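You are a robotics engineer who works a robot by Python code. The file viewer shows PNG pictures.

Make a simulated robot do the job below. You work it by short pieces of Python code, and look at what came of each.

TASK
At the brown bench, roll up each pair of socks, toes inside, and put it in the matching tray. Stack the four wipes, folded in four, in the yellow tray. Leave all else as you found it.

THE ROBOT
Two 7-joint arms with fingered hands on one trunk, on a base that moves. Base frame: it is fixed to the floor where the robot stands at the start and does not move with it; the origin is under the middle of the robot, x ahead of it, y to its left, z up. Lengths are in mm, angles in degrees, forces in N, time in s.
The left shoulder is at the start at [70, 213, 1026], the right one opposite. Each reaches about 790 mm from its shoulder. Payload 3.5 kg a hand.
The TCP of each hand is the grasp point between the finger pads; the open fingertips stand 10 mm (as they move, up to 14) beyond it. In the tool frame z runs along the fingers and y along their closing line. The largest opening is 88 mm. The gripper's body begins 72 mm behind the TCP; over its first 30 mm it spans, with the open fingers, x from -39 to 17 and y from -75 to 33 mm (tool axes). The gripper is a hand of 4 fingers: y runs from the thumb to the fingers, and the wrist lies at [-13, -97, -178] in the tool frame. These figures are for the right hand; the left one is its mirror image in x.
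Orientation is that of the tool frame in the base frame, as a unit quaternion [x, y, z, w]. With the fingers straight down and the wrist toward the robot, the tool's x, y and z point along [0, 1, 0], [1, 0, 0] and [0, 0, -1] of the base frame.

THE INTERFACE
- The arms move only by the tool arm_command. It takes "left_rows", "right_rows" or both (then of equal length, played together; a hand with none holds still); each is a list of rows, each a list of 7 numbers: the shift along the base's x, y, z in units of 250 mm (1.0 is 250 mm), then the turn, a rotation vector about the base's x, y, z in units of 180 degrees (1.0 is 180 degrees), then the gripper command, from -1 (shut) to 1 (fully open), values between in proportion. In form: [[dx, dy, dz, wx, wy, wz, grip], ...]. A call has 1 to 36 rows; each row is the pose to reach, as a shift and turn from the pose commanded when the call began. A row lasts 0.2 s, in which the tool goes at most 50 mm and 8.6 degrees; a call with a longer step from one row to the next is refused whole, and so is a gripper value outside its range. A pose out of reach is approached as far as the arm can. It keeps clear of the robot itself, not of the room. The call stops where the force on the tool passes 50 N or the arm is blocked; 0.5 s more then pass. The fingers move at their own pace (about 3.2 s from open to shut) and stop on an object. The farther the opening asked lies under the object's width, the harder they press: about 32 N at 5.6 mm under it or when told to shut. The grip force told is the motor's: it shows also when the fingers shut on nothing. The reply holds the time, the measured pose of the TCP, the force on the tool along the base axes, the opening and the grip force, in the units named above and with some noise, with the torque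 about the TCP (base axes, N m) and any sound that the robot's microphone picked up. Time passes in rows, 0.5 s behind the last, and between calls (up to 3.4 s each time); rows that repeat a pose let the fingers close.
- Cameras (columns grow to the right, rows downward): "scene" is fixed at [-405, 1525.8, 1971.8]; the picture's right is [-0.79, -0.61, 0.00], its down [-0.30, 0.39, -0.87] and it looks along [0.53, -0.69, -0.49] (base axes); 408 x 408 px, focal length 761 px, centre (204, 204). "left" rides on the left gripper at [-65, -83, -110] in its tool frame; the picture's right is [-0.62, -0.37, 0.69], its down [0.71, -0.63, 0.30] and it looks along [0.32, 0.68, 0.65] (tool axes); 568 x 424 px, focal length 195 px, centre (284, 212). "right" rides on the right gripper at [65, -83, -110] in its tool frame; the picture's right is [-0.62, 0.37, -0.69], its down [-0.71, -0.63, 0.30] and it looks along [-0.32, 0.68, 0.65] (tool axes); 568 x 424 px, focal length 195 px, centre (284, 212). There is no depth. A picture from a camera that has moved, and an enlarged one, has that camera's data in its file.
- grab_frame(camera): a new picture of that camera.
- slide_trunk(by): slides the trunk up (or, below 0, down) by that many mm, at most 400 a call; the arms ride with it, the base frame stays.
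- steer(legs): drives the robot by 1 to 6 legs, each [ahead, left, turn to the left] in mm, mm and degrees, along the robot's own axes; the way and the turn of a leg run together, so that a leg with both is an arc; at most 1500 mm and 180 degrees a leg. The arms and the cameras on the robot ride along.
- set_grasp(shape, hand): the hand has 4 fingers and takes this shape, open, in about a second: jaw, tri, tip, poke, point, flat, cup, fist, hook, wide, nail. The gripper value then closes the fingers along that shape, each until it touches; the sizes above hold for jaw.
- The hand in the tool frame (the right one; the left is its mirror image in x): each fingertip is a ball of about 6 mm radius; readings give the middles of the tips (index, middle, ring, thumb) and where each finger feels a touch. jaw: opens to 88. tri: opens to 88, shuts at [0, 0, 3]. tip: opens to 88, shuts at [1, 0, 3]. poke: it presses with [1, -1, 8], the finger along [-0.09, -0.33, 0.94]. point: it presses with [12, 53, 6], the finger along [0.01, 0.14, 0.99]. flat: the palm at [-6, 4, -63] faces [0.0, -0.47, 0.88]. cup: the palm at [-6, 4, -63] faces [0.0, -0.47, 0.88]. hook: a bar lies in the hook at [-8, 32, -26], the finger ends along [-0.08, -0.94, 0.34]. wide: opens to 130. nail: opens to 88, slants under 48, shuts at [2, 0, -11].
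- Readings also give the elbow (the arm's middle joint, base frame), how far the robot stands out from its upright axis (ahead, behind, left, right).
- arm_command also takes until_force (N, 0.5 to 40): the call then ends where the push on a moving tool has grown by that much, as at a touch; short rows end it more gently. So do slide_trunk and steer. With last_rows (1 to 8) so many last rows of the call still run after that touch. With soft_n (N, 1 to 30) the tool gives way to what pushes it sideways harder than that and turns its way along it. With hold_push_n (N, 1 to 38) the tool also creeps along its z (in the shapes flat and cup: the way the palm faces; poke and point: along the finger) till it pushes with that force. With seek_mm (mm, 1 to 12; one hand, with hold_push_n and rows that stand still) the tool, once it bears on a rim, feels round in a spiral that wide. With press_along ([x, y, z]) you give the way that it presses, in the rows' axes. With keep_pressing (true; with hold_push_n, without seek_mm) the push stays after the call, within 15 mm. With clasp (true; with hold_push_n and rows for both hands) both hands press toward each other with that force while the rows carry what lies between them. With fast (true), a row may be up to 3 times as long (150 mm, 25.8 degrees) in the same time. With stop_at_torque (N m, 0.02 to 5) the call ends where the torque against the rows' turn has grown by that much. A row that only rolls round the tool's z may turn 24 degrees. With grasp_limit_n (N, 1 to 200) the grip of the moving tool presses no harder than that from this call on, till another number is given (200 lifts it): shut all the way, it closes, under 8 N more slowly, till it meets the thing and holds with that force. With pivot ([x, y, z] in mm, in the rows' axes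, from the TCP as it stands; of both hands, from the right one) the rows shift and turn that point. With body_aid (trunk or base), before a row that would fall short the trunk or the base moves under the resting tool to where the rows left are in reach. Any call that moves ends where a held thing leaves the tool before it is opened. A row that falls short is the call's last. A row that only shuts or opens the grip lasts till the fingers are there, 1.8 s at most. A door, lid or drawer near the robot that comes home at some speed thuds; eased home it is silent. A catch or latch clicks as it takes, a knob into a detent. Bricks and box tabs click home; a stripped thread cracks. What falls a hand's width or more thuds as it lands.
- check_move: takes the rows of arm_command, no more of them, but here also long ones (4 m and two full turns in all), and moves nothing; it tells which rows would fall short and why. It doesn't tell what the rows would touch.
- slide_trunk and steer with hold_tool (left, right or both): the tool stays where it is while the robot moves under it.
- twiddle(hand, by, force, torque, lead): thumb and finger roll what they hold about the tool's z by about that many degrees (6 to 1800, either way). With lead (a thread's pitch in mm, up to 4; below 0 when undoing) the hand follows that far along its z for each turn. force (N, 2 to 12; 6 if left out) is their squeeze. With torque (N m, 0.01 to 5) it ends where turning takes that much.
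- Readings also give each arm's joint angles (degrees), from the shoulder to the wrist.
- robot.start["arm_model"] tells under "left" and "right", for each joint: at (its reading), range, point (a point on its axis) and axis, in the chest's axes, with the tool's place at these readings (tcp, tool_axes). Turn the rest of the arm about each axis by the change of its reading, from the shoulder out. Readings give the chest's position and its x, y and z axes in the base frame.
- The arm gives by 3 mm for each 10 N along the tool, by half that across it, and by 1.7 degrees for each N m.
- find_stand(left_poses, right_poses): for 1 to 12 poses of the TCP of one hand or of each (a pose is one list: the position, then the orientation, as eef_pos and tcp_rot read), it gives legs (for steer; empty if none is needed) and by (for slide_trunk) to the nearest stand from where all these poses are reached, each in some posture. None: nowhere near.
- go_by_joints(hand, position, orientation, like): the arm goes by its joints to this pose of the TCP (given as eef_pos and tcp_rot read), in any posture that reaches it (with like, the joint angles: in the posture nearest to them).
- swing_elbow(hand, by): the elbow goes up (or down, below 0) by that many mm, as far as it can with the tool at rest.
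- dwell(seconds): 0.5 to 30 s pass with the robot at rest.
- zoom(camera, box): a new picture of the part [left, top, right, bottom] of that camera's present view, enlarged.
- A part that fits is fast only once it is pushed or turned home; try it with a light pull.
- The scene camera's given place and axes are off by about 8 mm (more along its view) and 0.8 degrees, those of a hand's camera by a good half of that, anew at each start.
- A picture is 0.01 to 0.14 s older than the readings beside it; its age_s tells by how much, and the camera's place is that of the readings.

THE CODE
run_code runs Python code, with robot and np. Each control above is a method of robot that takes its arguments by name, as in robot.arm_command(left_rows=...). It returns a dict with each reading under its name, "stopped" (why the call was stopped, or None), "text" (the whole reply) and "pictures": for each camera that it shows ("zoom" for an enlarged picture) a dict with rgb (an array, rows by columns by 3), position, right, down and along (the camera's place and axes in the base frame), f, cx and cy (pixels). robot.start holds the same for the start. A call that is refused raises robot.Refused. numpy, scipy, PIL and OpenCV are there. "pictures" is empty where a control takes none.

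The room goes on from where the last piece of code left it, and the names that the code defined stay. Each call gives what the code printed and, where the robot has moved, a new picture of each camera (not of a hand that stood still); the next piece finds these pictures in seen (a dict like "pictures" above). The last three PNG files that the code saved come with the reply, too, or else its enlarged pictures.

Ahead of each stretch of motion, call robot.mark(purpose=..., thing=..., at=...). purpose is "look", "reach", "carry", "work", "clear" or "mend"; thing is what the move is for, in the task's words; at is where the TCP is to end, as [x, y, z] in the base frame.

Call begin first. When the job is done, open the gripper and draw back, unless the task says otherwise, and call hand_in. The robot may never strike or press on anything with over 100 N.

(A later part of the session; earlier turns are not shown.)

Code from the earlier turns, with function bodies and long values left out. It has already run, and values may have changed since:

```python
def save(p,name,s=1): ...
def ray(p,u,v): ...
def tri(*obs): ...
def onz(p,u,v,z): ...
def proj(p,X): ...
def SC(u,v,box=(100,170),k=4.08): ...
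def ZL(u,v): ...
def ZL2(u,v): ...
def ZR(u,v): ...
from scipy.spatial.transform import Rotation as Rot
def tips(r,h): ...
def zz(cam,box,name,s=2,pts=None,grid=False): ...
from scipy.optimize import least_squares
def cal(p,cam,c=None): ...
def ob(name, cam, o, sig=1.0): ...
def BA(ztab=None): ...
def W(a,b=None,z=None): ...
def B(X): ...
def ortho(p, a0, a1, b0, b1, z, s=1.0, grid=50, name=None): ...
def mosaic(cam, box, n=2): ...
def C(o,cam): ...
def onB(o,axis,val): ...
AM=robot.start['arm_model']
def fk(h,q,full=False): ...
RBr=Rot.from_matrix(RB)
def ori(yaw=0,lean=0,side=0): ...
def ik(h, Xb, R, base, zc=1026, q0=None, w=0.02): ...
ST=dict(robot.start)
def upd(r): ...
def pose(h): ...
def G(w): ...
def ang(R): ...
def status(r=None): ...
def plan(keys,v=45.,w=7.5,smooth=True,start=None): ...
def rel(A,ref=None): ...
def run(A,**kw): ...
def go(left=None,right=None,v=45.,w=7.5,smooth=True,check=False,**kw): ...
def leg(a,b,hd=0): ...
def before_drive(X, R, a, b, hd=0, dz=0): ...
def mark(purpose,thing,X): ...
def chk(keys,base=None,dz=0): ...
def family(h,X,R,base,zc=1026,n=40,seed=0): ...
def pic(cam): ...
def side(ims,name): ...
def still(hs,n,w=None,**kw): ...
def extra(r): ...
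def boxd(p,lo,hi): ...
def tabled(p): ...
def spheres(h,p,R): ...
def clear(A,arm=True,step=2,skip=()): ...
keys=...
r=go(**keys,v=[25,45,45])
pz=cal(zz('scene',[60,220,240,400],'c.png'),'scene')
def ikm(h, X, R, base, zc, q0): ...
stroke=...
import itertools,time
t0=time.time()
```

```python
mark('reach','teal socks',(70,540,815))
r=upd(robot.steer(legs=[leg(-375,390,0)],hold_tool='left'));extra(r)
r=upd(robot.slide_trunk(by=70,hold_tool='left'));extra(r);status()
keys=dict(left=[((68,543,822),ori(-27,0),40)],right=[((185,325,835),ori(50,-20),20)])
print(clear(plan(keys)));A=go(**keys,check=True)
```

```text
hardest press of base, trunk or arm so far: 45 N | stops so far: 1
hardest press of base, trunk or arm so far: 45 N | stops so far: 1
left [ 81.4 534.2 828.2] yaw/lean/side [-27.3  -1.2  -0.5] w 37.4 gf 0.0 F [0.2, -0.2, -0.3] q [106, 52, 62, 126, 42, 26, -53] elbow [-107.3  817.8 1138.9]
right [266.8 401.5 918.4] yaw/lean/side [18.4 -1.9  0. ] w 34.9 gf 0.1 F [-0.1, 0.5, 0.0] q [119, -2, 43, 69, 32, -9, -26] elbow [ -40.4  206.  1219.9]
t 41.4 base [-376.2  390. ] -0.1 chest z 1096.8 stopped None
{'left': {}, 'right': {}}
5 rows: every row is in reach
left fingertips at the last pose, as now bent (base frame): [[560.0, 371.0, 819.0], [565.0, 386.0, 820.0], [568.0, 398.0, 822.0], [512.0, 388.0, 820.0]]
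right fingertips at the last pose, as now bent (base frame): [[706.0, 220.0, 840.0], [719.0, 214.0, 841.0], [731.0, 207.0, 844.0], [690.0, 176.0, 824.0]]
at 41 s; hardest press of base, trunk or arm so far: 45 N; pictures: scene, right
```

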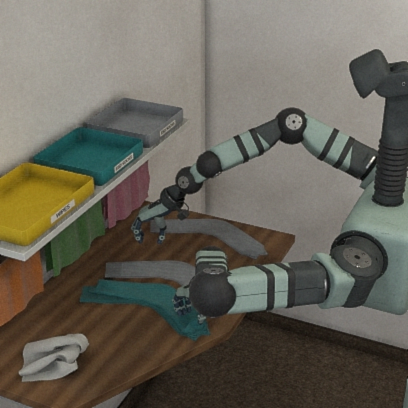

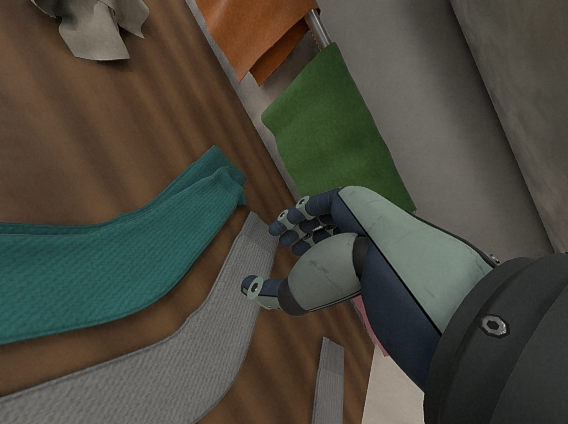

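```python
mark('reach','teal socks',(72,538,792))
r=go(left=[((72,538,822),ori(-27,0),42),((72,538,799),None,42)],right=[((195,335,850),ori(45,-15),20),((185,325,835),ori(50,-20),20)],v=[40,15]);extra(r)
r=still(['left'],5,hold_push_n=3);status()
zz('left',[240,190,400,310],'a.png')
r=still(['left'],2,0,hold_push_n=3);status();print(ST['left_fingertips'])
zz('left',[240,190,400,310],'b.png')
def view(cam,X,size,name,s=2,pts=None):
    p=pic(cam);c=proj(p,W(X));d=np.linalg.norm(W(X)-p['position']);z=(W(X)-p['position'])@p['along']
    hw=size/2*p['f']/z*(1 if cam=='scene' else d/z**1*1**.5);H,Wd=p['rgb'].shape[:2];hh=hw*H/Wd
    hw=min(hw,Wd/2);hh=min(hh,H/2);cx=np.clip(c[0],hw,Wd-hw);cy=np.clip(c[1],hh,H-hh)
    return cal(zz(cam,[int(cx-hw),int(cy-hh),int(cx+hw),int(cy+hh)],name,s),cam)
view('right',(90,525,800),200,'c.png');
```

```text
left joints allow a turn about the tool's z of: [170.0, -240.0] | right joints allow a turn about the tool's z of: [280.0, -180.0] | hardest press of base, trunk or arm so far: 45 N | stops so far: 1
left [ 73.7 537.1 795.3] yaw/lean/side [-26.8  -0.2   0.1] w 41.6 gf 0.1 F [-0.2, -0.1, 2.5] q [101, 51, 59, 125, 37, 30, -56] elbow [-102.7  815.5 1123.1]
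right [184.8 324.3 835.9] yaw/lean/side [ 50.1 -19.8  -0.1] w 20.3 gf 0.0 F [-0.3, 1.1, 0.6] q [112, 28, 30, 100, -15, 6, -71] elbow [ -54.    48.7 1175. ]
t 44.9 base [-376.2  390. ] -0.1 chest z 1096.8 stopped None
left [ 73.2 537.7 796. ] yaw/lean/side [-26.9  -0.2   0.3] w 0.0 gf 8.0 F [0.1, -0.5, 2.9] q [102, 51, 59, 125, 38, 30, -56] elbow [-103.7  815.8 1123.1]
right [184.7 324.3 835.7] yaw/lean/side [ 50.1 -19.8  -0.1] w 20.3 gf 0.0 F [-0.5, 0.9, 0.5] q [112, 28, 30, 100, -15, 6, -71] elbow [ -54.    48.7 1175. ]
t 47.6 base [-376.2  390. ] -0.1 chest z 1096.8 stopped None
[[-5.6, 4.5, 3.7], [10.2, 4.0, 3.3], [23.4, -0.5, 0.4], [-0.1, -8.4, 4.2]]
at 48 s; hardest press of base, trunk or arm so far: 45 N; pictures: scene, right, left, a.png, b.png, c.png
```

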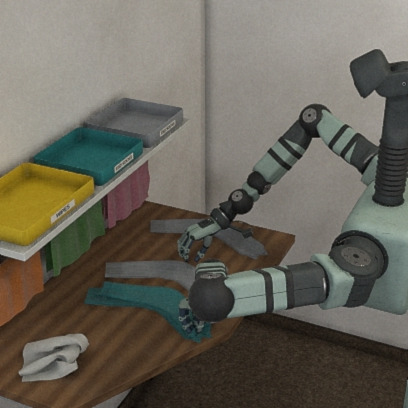

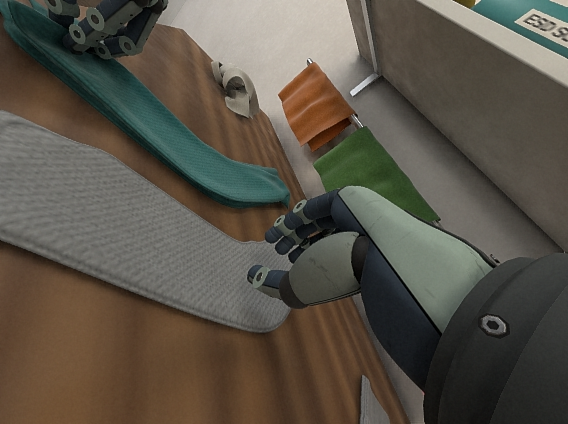

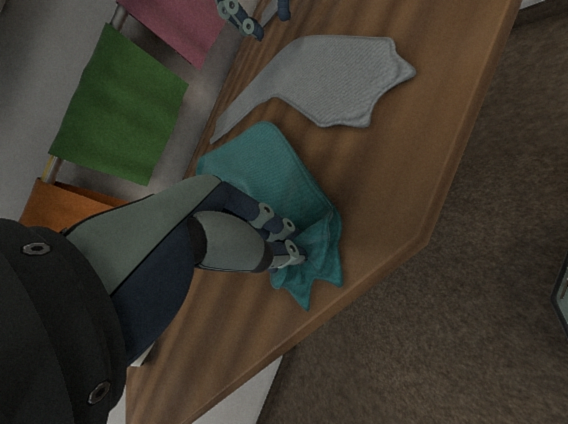

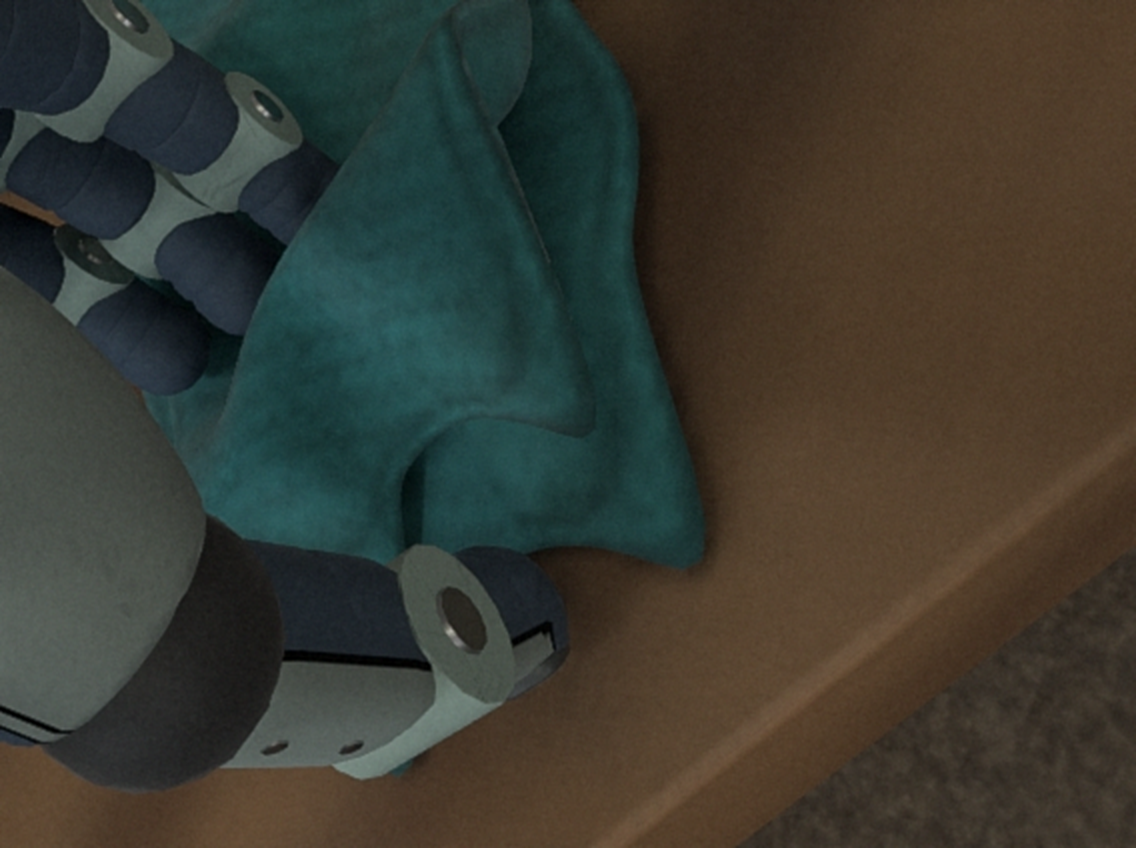

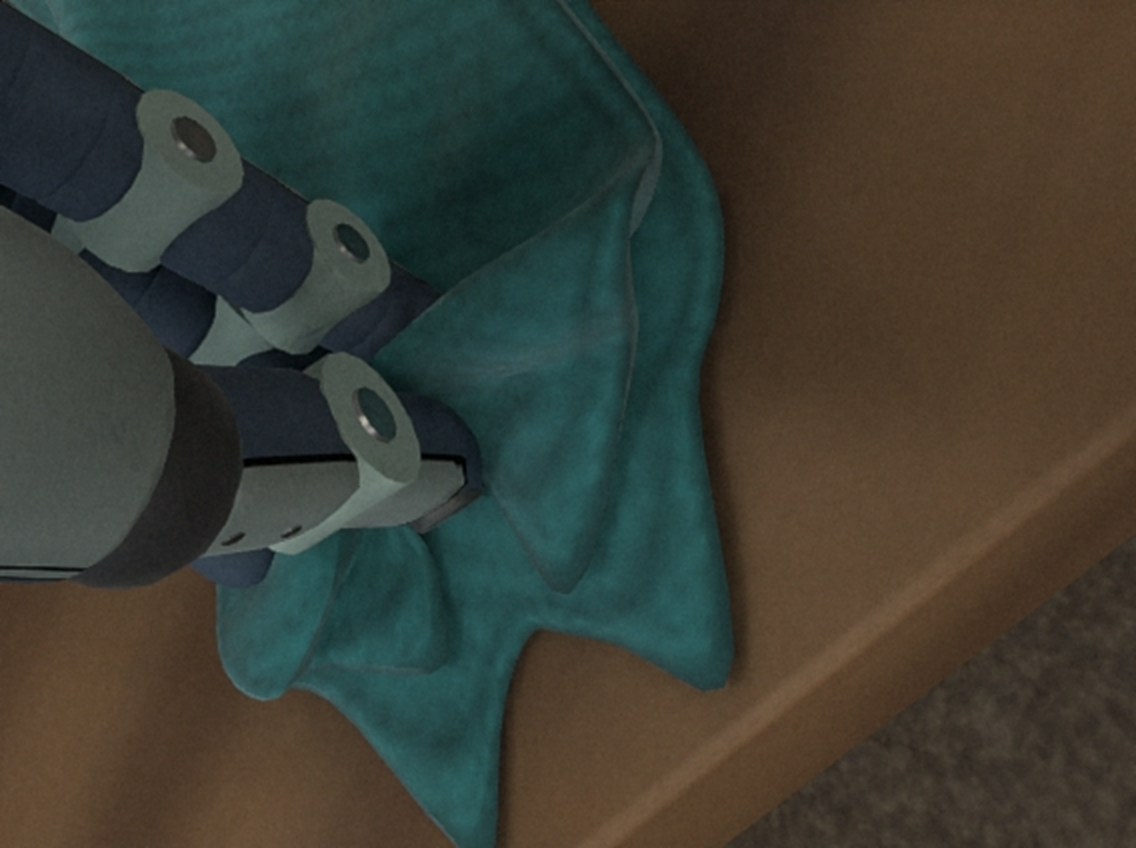

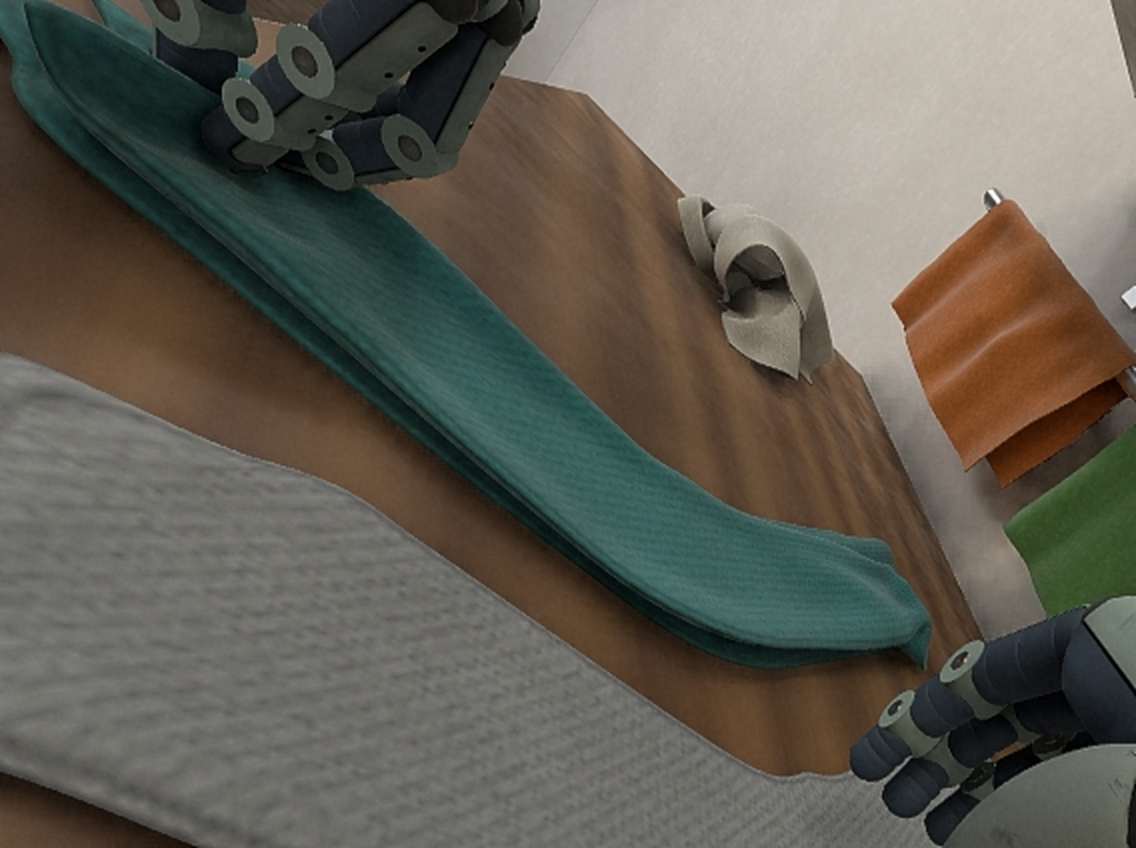

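```python
mark('work','teal socks',(82,533,822))
r=go(left=[((82,533,822),ori(-27,10))],v=12);extra(r);status()
zz('left',[240,190,400,310],'b.png')
view('right',(90,525,800),200,'c.png');view('scene',(90,525,800),220,'a.png');
```

```text
left joints allow a turn about the tool's z of: [190.0, -130.0] | hardest press of base, trunk or arm so far: 45 N | stops so far: 1
left [ 82.7 532.8 820.7] yaw/lean/side [-26.8  10.3  -0.3] w 0.0 gf 7.9 F [0.2, -0.5, -0.2] q [108, 42, 62, 117, 51, 14, -46] elbow [ -79.8  782.6 1157. ]
right [184.9 324.1 835.6] yaw/lean/side [ 50.1 -19.8  -0.1] w 20.3 gf 0.0 F [-0.4, 0.9, 0.3] q [112, 28, 30, 100, -15, 7, -71] elbow [ -54.    47.9 1175. ]
t 49.1 base [-376.2  390. ] -0.1 chest z 1096.7 stopped None
at 49 s; hardest press of base, trunk or arm so far: 45 N; pictures: scene, left, b.png, c.png, a.png
```

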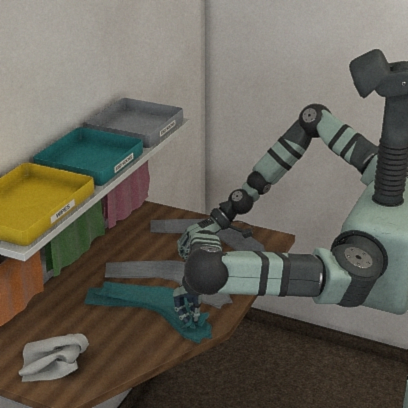

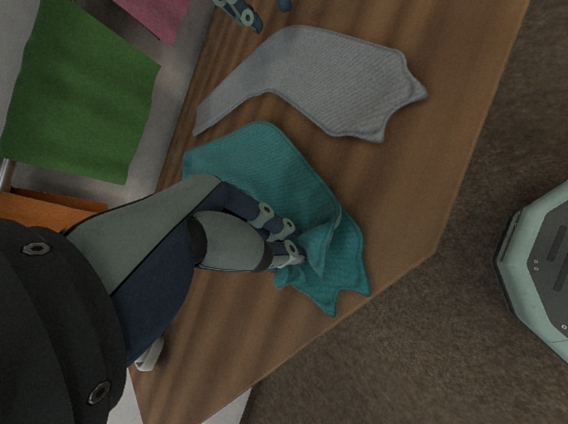

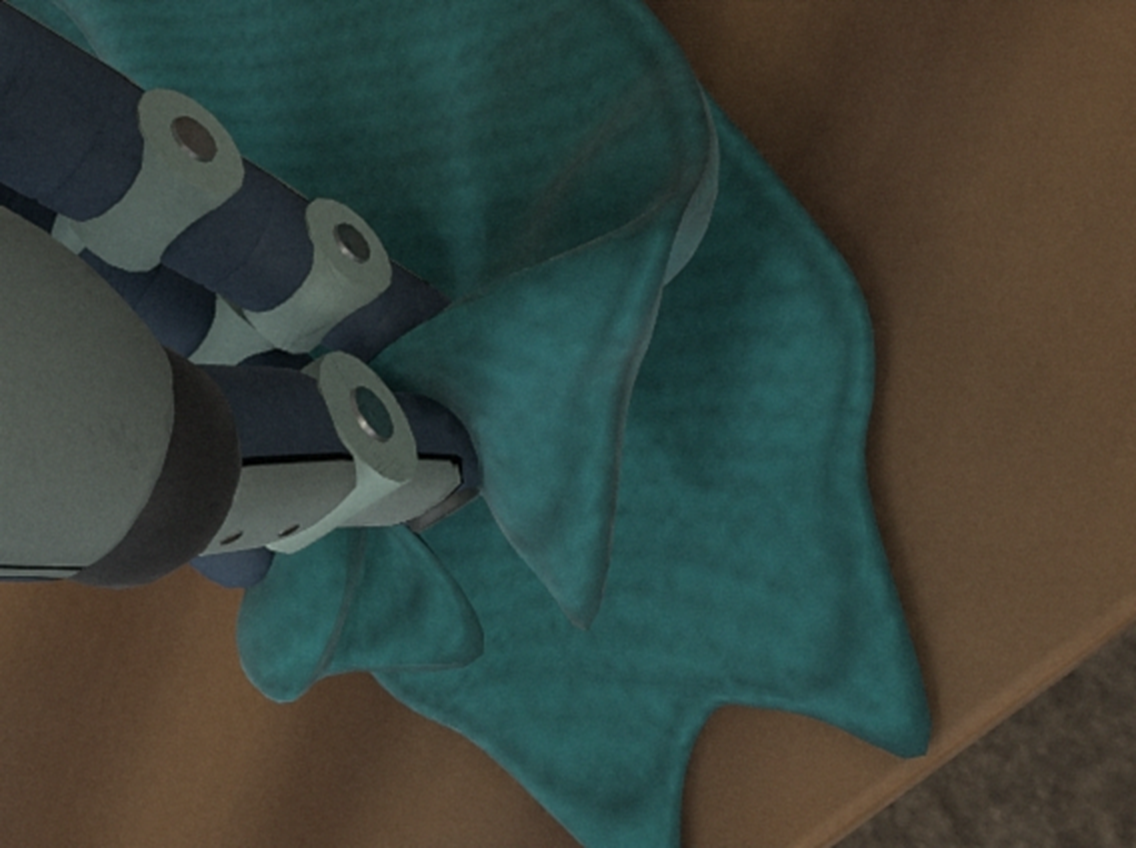

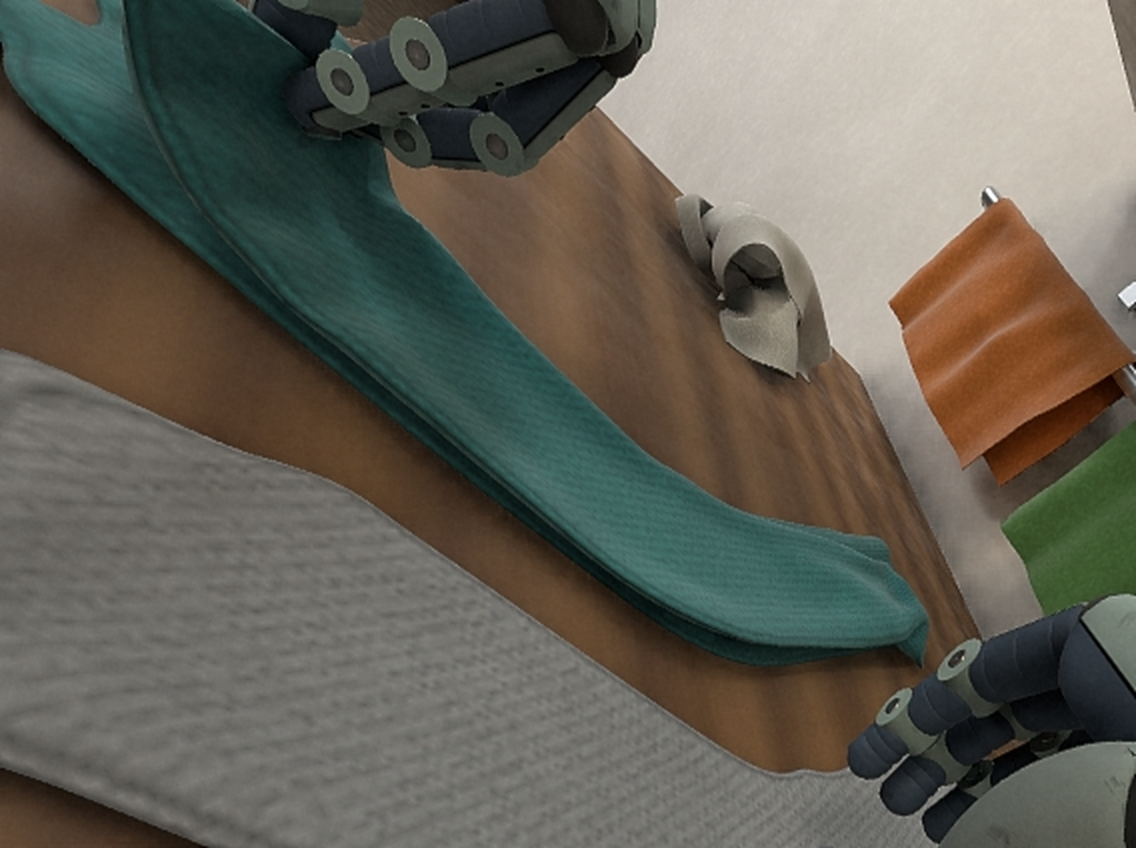

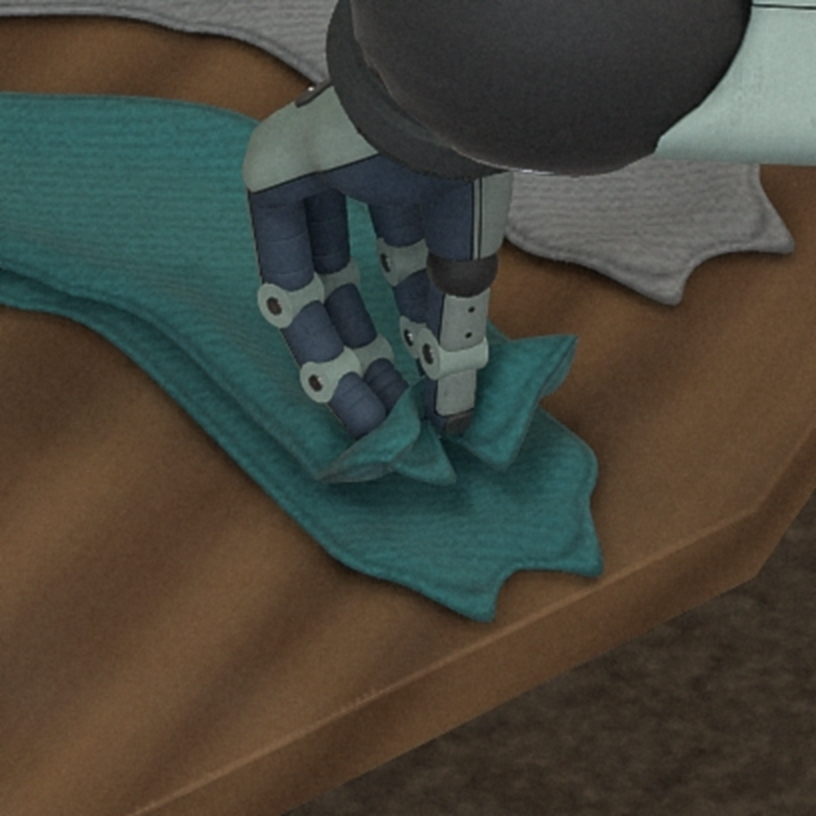

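```python
def along(p,yaw,s,z=None,t=0):
    c,sn=np.cos(np.radians(yaw)),np.sin(np.radians(yaw))
    return (p[0]+s*c-t*sn,p[1]+s*sn+t*c,p[2] if z is None else z)
p0=(73,538,795)
keys=dict(left=[(along(p0,-27,35,835),ori(-27,35)),(along(p0,-27,58,828),ori(-27,52)),(along(p0,-27,68,814),ori(-27,58))])
print(clear(plan(keys,v=15)));print(chk({'left':[k for k in keys['left']]+[(along(p0,-27,100,840),ori(-27,55))]}))
mark('work','teal socks',along(p0,-27,68,814))
r=go(**keys,v=15);extra(r);status()
zz('left',[240,190,400,310],'b.png')
view('right',(110,515,800),200,'c.png');view('scene',(100,525,800),220,'a.png');
```

```text
{'left': {'table': (27, 'knuckle', 6)}}
every row is in reach
left joints allow a turn about the tool's z of: [10.0, -20.0] | hardest press of base, trunk or arm so far: 45 N | stops so far: 1
left [133.4 507.6 813.3] yaw/lean/side [-27.6  57.7  -0.2] w 0.0 gf 8.3 F [0.2, -1.2, -0.3] q [95, -18, 9, 32, 55, -78, -60] elbow [ -26.4  508.7 1094. ]
right [184.8 323.3 835.5] yaw/lean/side [ 49.9 -19.9   0.1] w 20.3 gf 0.0 F [-0.4, 1.0, 0.5] q [113, 29, 30, 100, -15, 7, -71] elbow [ -54.    47.9 1175. ]
t 51.7 base [-376.2  390. ] -0.1 chest z 1095.8 stopped None
at 52 s; hardest press of base, trunk or arm so far: 45 N; pictures: scene, left, b.png, c.png, a.png
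```

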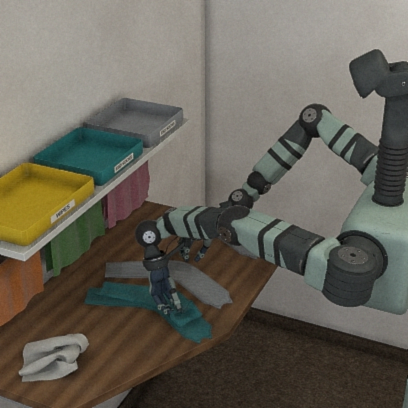

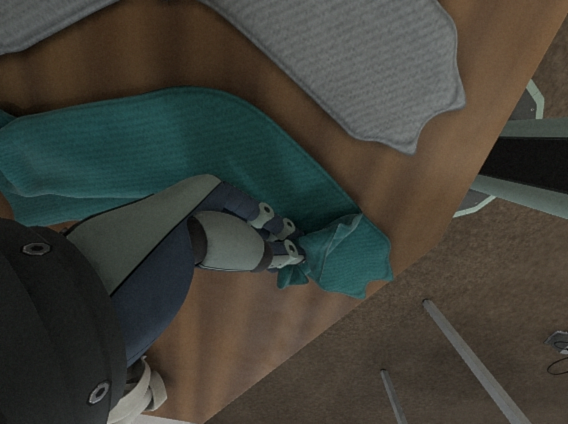

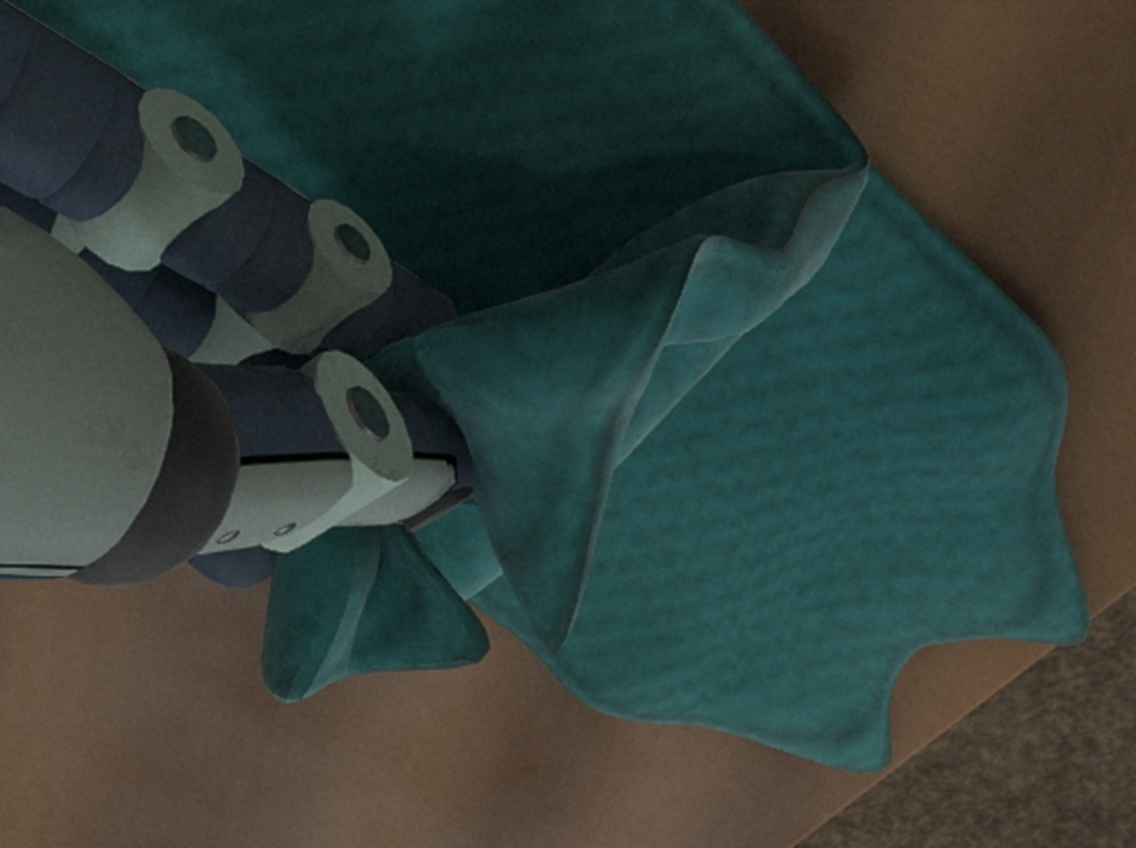

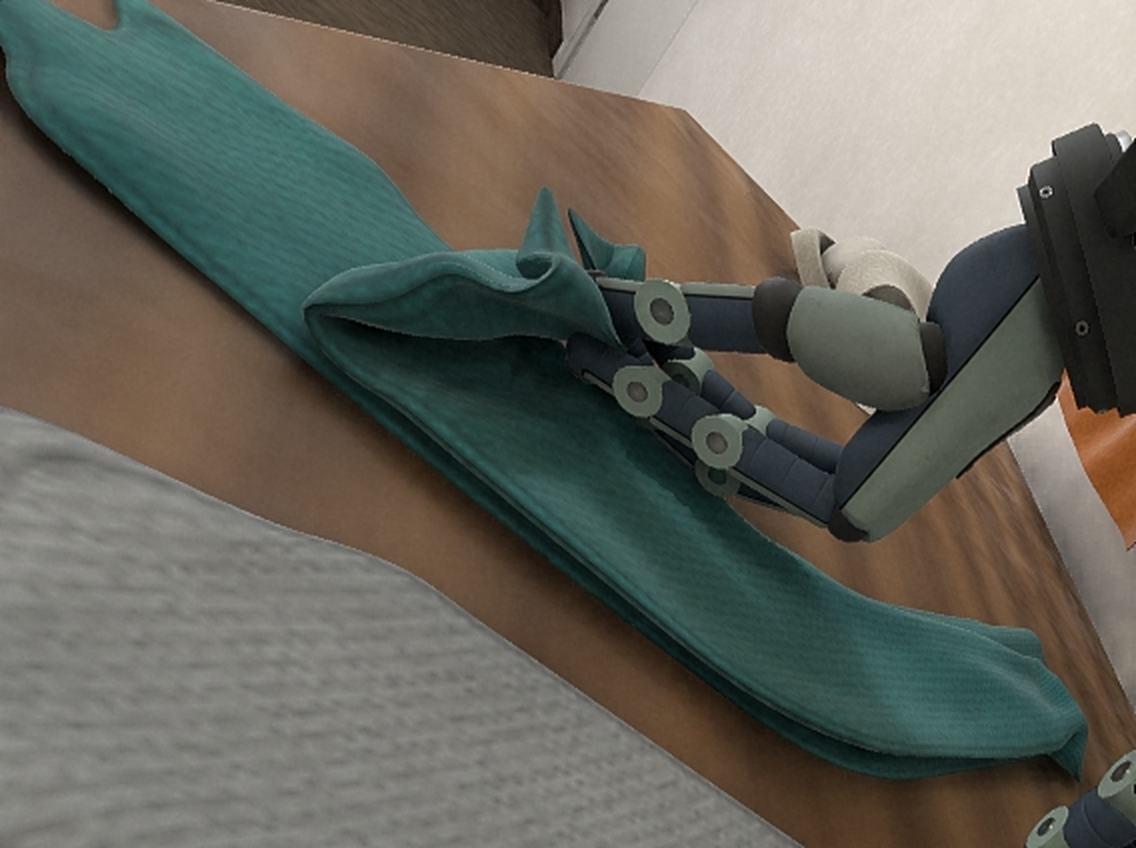

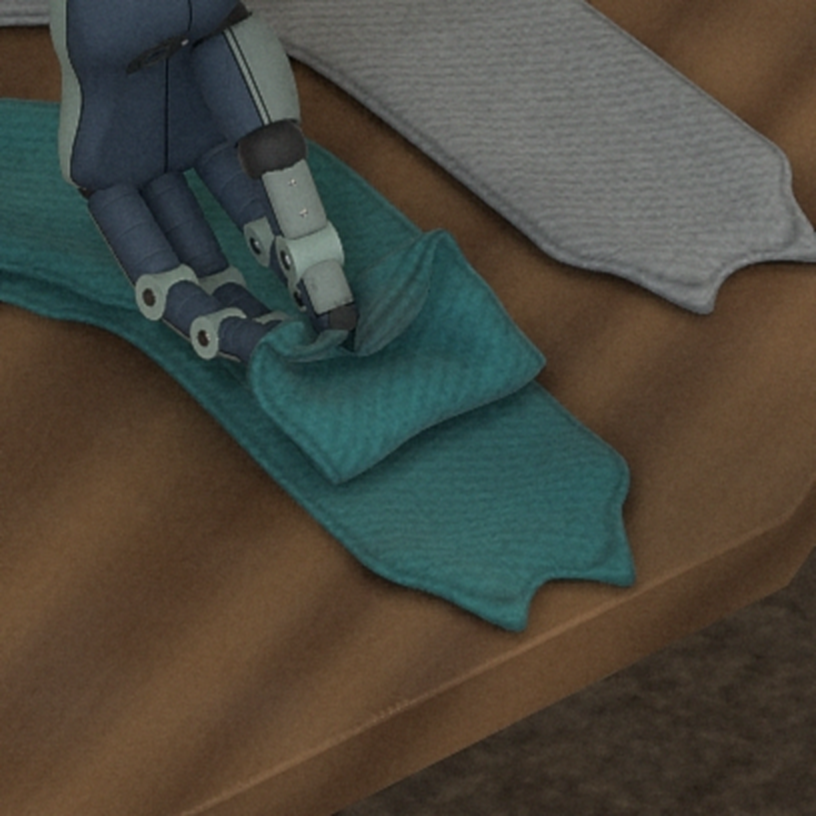

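```python
mark('clear','teal socks',(45,550,835))
r=go(left=[(along(p0,-27,70,815),ori(-27,56),14),(along(p0,-27,92,828),ori(-27,52),20),(along(p0,-27,75,865),ori(-27,35),30),(along(p0,-27,-10,850),ori(-27,0),36)],v=[6,15,30,40]);extra(r);status()
view('right',(80,525,800),200,'c.png');pz=view('scene',(80,525,800),220,'a.png');
side([ortho(pz,-20,220,420,640,786,2.5,grid=20),ortho(pic('left'),-20,220,420,640,786,2.5,grid=20)],'b.png')
```

```text
left joints allow a turn about the tool's z of: [170.0, -240.0] | hardest press of base, trunk or arm so far: 45 N | stops so far: 1
left [ 63.  543.2 850.5] yaw/lean/side [-26.8   0.1  -0.1] w 36.0 gf 0.1 F [0.1, -0.1, -0.1] q [114, 52, 58, 131, 45, 24, -47] elbow [-118.8  821.6 1166. ]
right [184.5 324.1 835.6] yaw/lean/side [ 50.1 -19.8  -0.1] w 20.3 gf 0.0 F [-0.2, 0.8, 0.6] q [112, 28, 30, 100, -15, 6, -71] elbow [ -53.8   48.9 1175. ]
t 54.8 base [-376.2  390. ] -0.1 chest z 1096.9 stopped None
at 55 s; hardest press of base, trunk or arm so far: 45 N; pictures: scene, left, c.png, a.png, b.png
```

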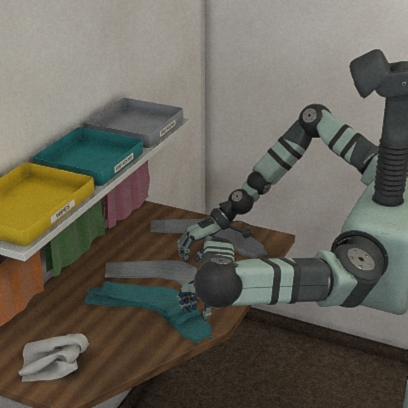

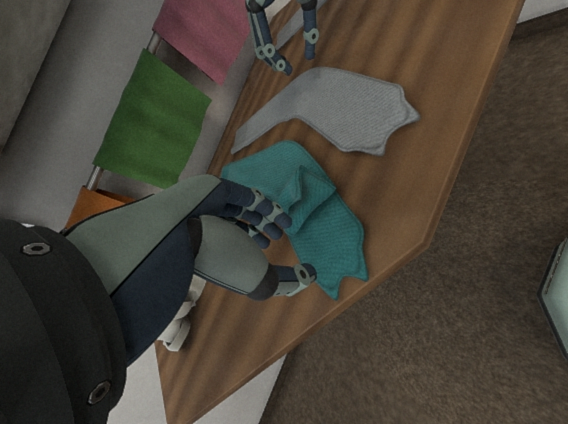

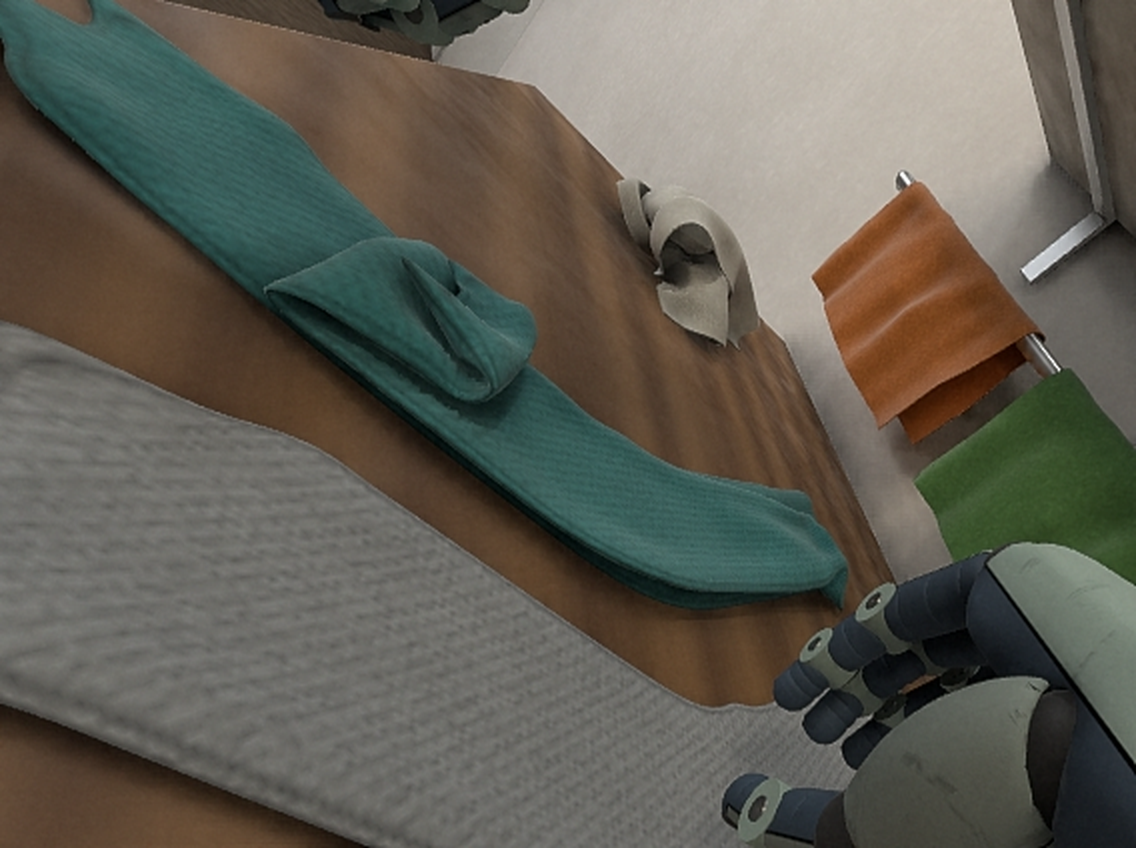

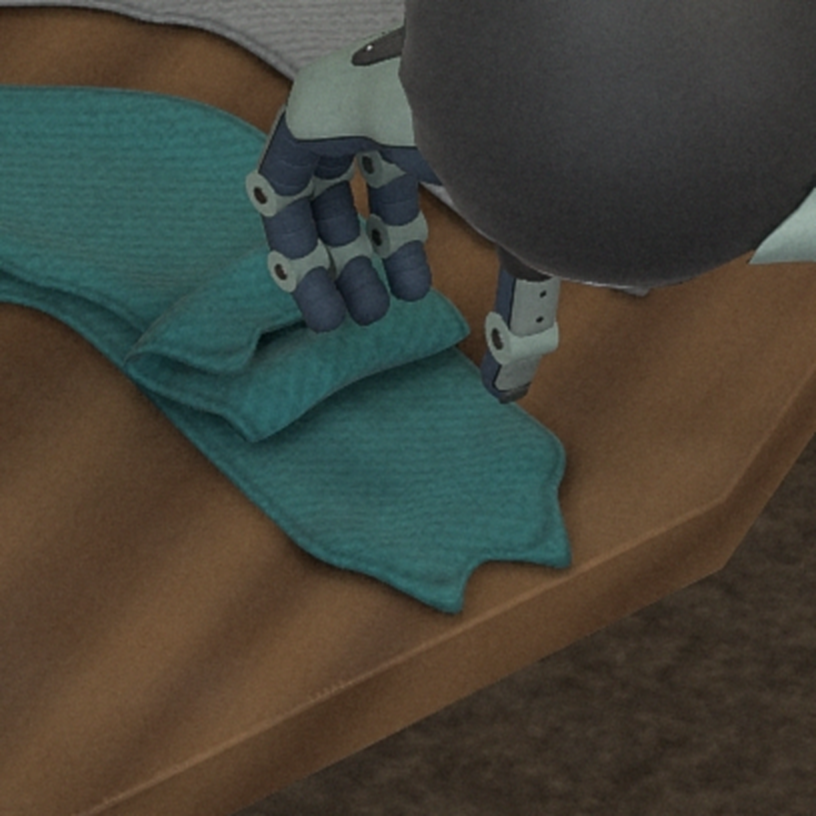

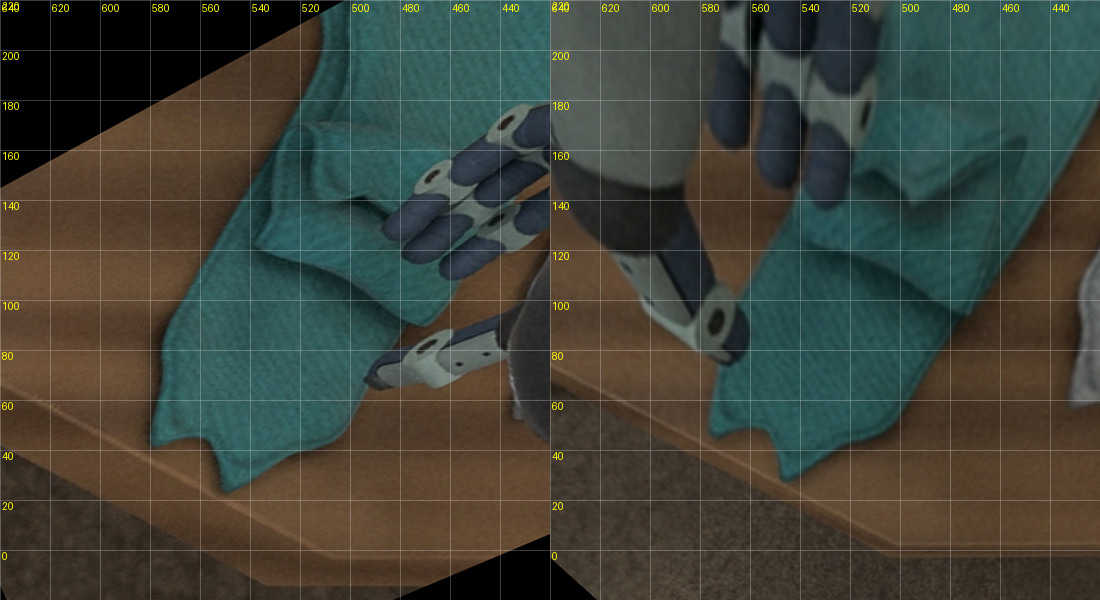

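```python
ZL0=783.
def fpose(E,yaw,s,h,w,lean,t=0,ref='finger'):
    # TCP for a fingertip (or thumb) centre at s along, h above the bench
    th=np.radians(lean);y=np.array([np.cos(th),-np.sin(th)]);z=np.array([-np.sin(th),-np.cos(th)])
    k={'finger':1,'thumb':-1,'tcp':0}[ref]
    T=np.array([s,h])-k*(w/2+6.3)*y-(3*z if k else 0)
    return (along((E[0],E[1],0),yaw,T[0],ZL0+T[1],t),ori(yaw,lean),w)
E=(31.9,562.7)
keys=dict(left=[fpose(E,-27,33,45,50,-30,-4),fpose(E,-27,35,16,50,-40,-4),fpose(E,-27,35,7,50,-40,-4),fpose(E,-27,3,7,30,-40,-4),fpose(E,-27,3,7,0,-40,-4)])
for k in keys['left']: print(np.round(k[0]))
print(clear(plan(keys,v=25)));A=go(**keys,v=25,check=True)
```

```text
[ 34. 557. 815.]
[ 38. 555. 781.]
[ 38. 555. 772.]
[ 17. 566. 779.]
[ 27. 561. 788.]
{'left': {}}
8 rows: every row is in reach
left fingertips at the last pose, as now bent (base frame): [[511.0, 379.0, 801.0], [514.0, 393.0, 801.0], [516.0, 407.0, 803.0], [476.0, 393.0, 771.0]]
at 55 s; hardest press of base, trunk or arm so far: 45 N; pictures: scene
```

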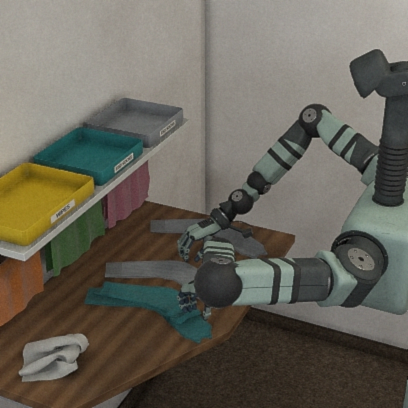

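```python
mark('reach','teal socks',fpose(E,-27,35,7,50,-40,-4)[0])
r=go(left=[fpose(E,-27,32,48,50,-32,-4),fpose(E,-27,35,17,50,-40,-4)],v=[35,20])
r=go(left=[fpose(E,-27,35,2,50,-40,-4)],v=2.5,until_force=2.0);extra(r);status()
print(B(tips(ST,'left')))
view('left',(35,555,785),130,'b.png');view('scene',(40,555,785),160,'a.png');
```

```text
STOP: stopped in row 7 (left hand): the force on the tool changed by as much as was asked; the commanded pose now lies on the row's line, as far along as the tool got
left joints allow a turn about the tool's z of: [140.0, -90.0] | hardest press of base, trunk or arm so far: 45 N | stops so far: 1 | stopped in row 7 (left hand): the force on the tool changed by as much as was asked; the commanded pose now lies on the row's line, as far along as the tool got
left [ 38.4 554.5 770.5] yaw/lean/side [-26.8 -39.9  -0. ] w 48.8 gf 0.1 F [0.3, 0.2, 0.5] q [60, 63, 46, 125, -63, 19, -134] elbow [-182.8  855.1 1003.9]
right [184.4 324.3 835.5] yaw/lean/side [ 50.1 -19.8  -0.1] w 20.3 gf 0.1 F [-0.2, 1.1, 0.5] q [112, 28, 30, 100, -15, 6, -71] elbow [ -53.    48.5 1175. ]
t 59.4 base [-376.2  390. ] -0.1 chest z 1096.9 stopped stopped in row 7 (left hand): the force on the tool changed by as much as was asked; the commanded pose now lies on the row's line, as far along as the tool got
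[[ 59.3 537.7 787.6]
 [ 65.6 550.4 787.7]
 [ 70.7 563.9 790.2]
 [ 17.8 565.5 748.7]]
at 59 s; hardest press of base, trunk or arm so far: 45 N; pictures: scene, left, b.png, a.png
```

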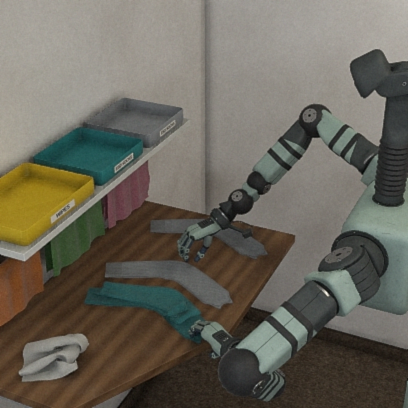

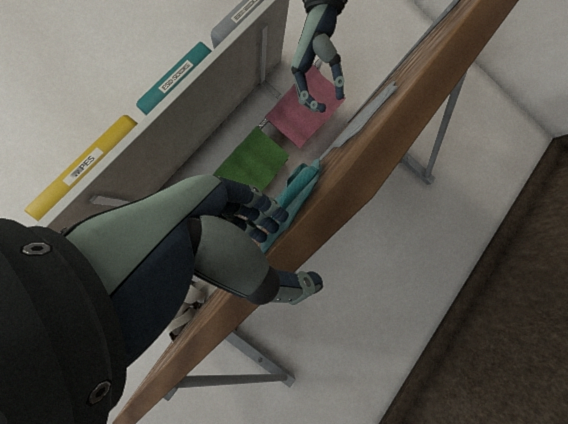

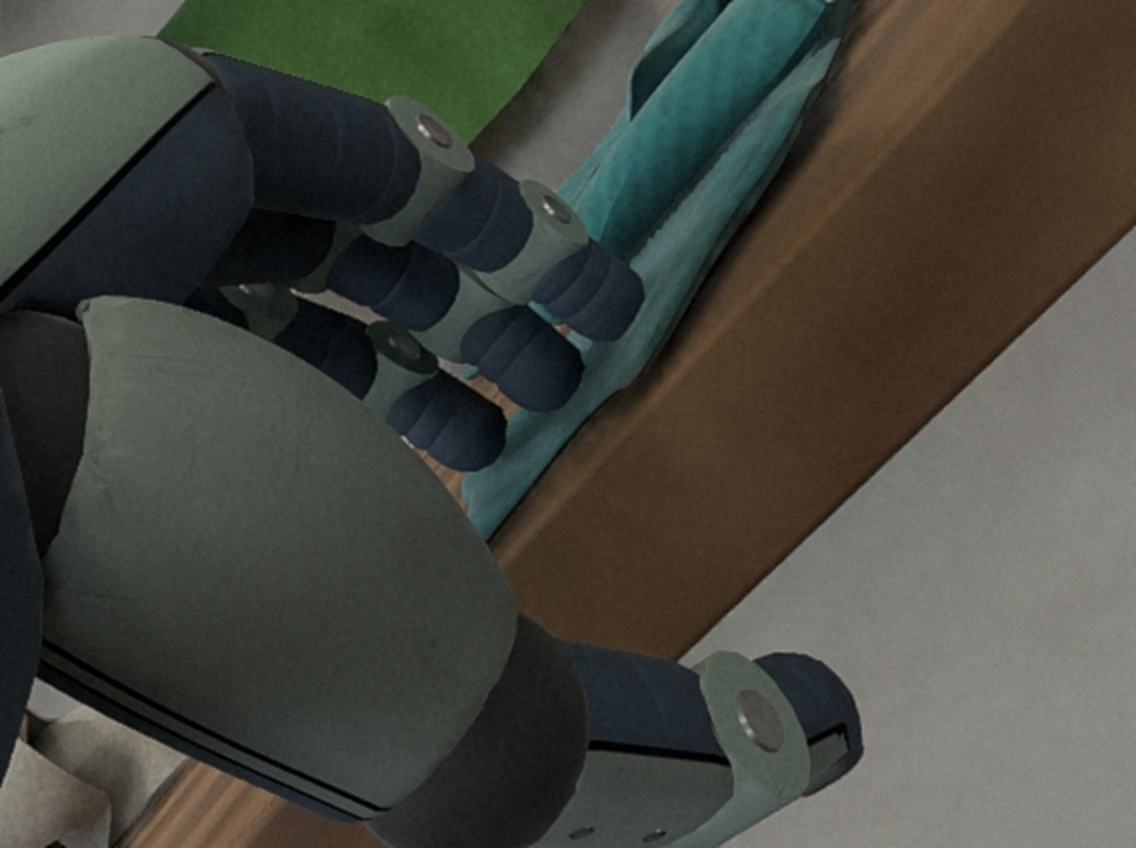

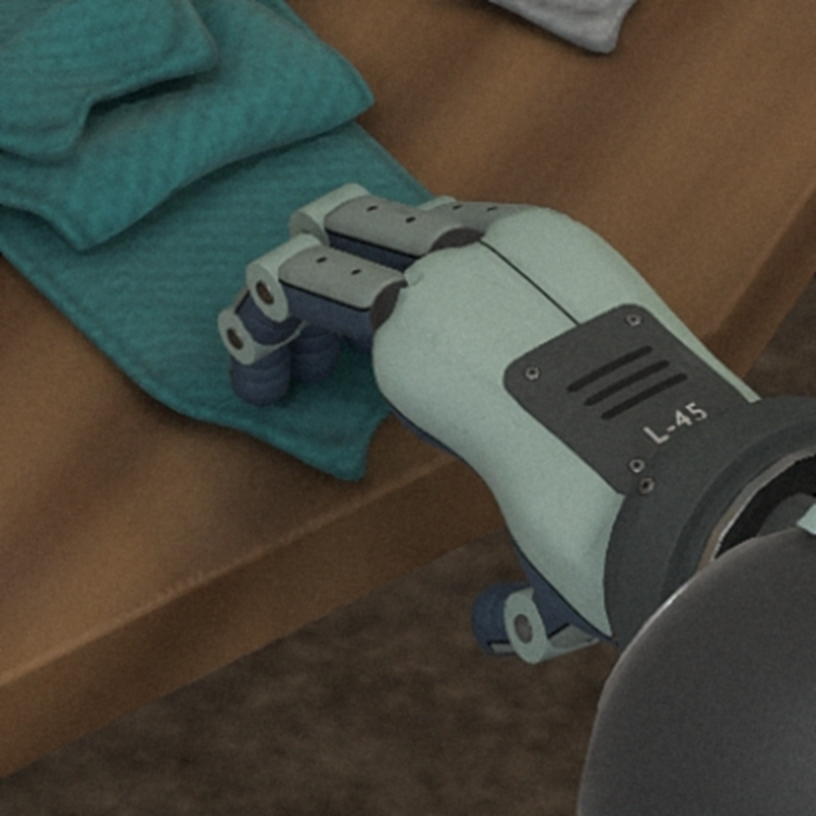

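```python
def rows_of(h,L): return {h:[(W(k[0]),k[1],G(k[2])) for k in L]}
L=[fpose(E,-27,s,3.8,w,-40,-4) for s,w in [(32,47),(25,42),(18,37),(11,32),(5,27),(3,22),(3,17),(3,12),(3,7),(3,2),(3,0),(3,0)]]
mark('work','teal socks',L[-1][0])
r=run(rows_of('left',L));extra(r);status();print(B(tips(ST,'left')),ST['left_fingertips'])
view('left',(30,560,785),110,'b.png');view('scene',(40,555,785),160,'a.png');
```

```text
left joints allow a turn about the tool's z of: [140.0, -80.0] | hardest press of base, trunk or arm so far: 45 N | stops so far: 1
left [ 26.8 561.3 786.2] yaw/lean/side [-27.1 -40.2  -0.1] w 3.4 gf 8.0 F [1.1, -0.4, 4.0] q [62, 67, 45, 130, -62, 17, -136] elbow [-196.8  865.5 1015. ]
right [184.4 324.1 835.6] yaw/lean/side [ 50.1 -19.8  -0.1] w 20.3 gf 0.1 F [-0.2, 1.1, 0.5] q [112, 28, 30, 100, -15, 6, -71] elbow [ -53.    48.5 1175. ]
t 62.3 base [-376.2  390. ] -0.1 chest z 1096.9 stopped None
[[ 31.9 553.8 788.3]
 [ 37.1 566.6 787.9]
 [ 38.9 580.1 787. ]
 [ 23.3 562.5 781.9]] [[-4.3, 7.4, 3.5], [9.4, 6.2, 3.0], [22.3, 2.2, 0.7], [-0.5, -5.6, 0.9]]
at 62 s; hardest press of base, trunk or arm so far: 45 N; pictures: scene, left, b.png, a.png
```

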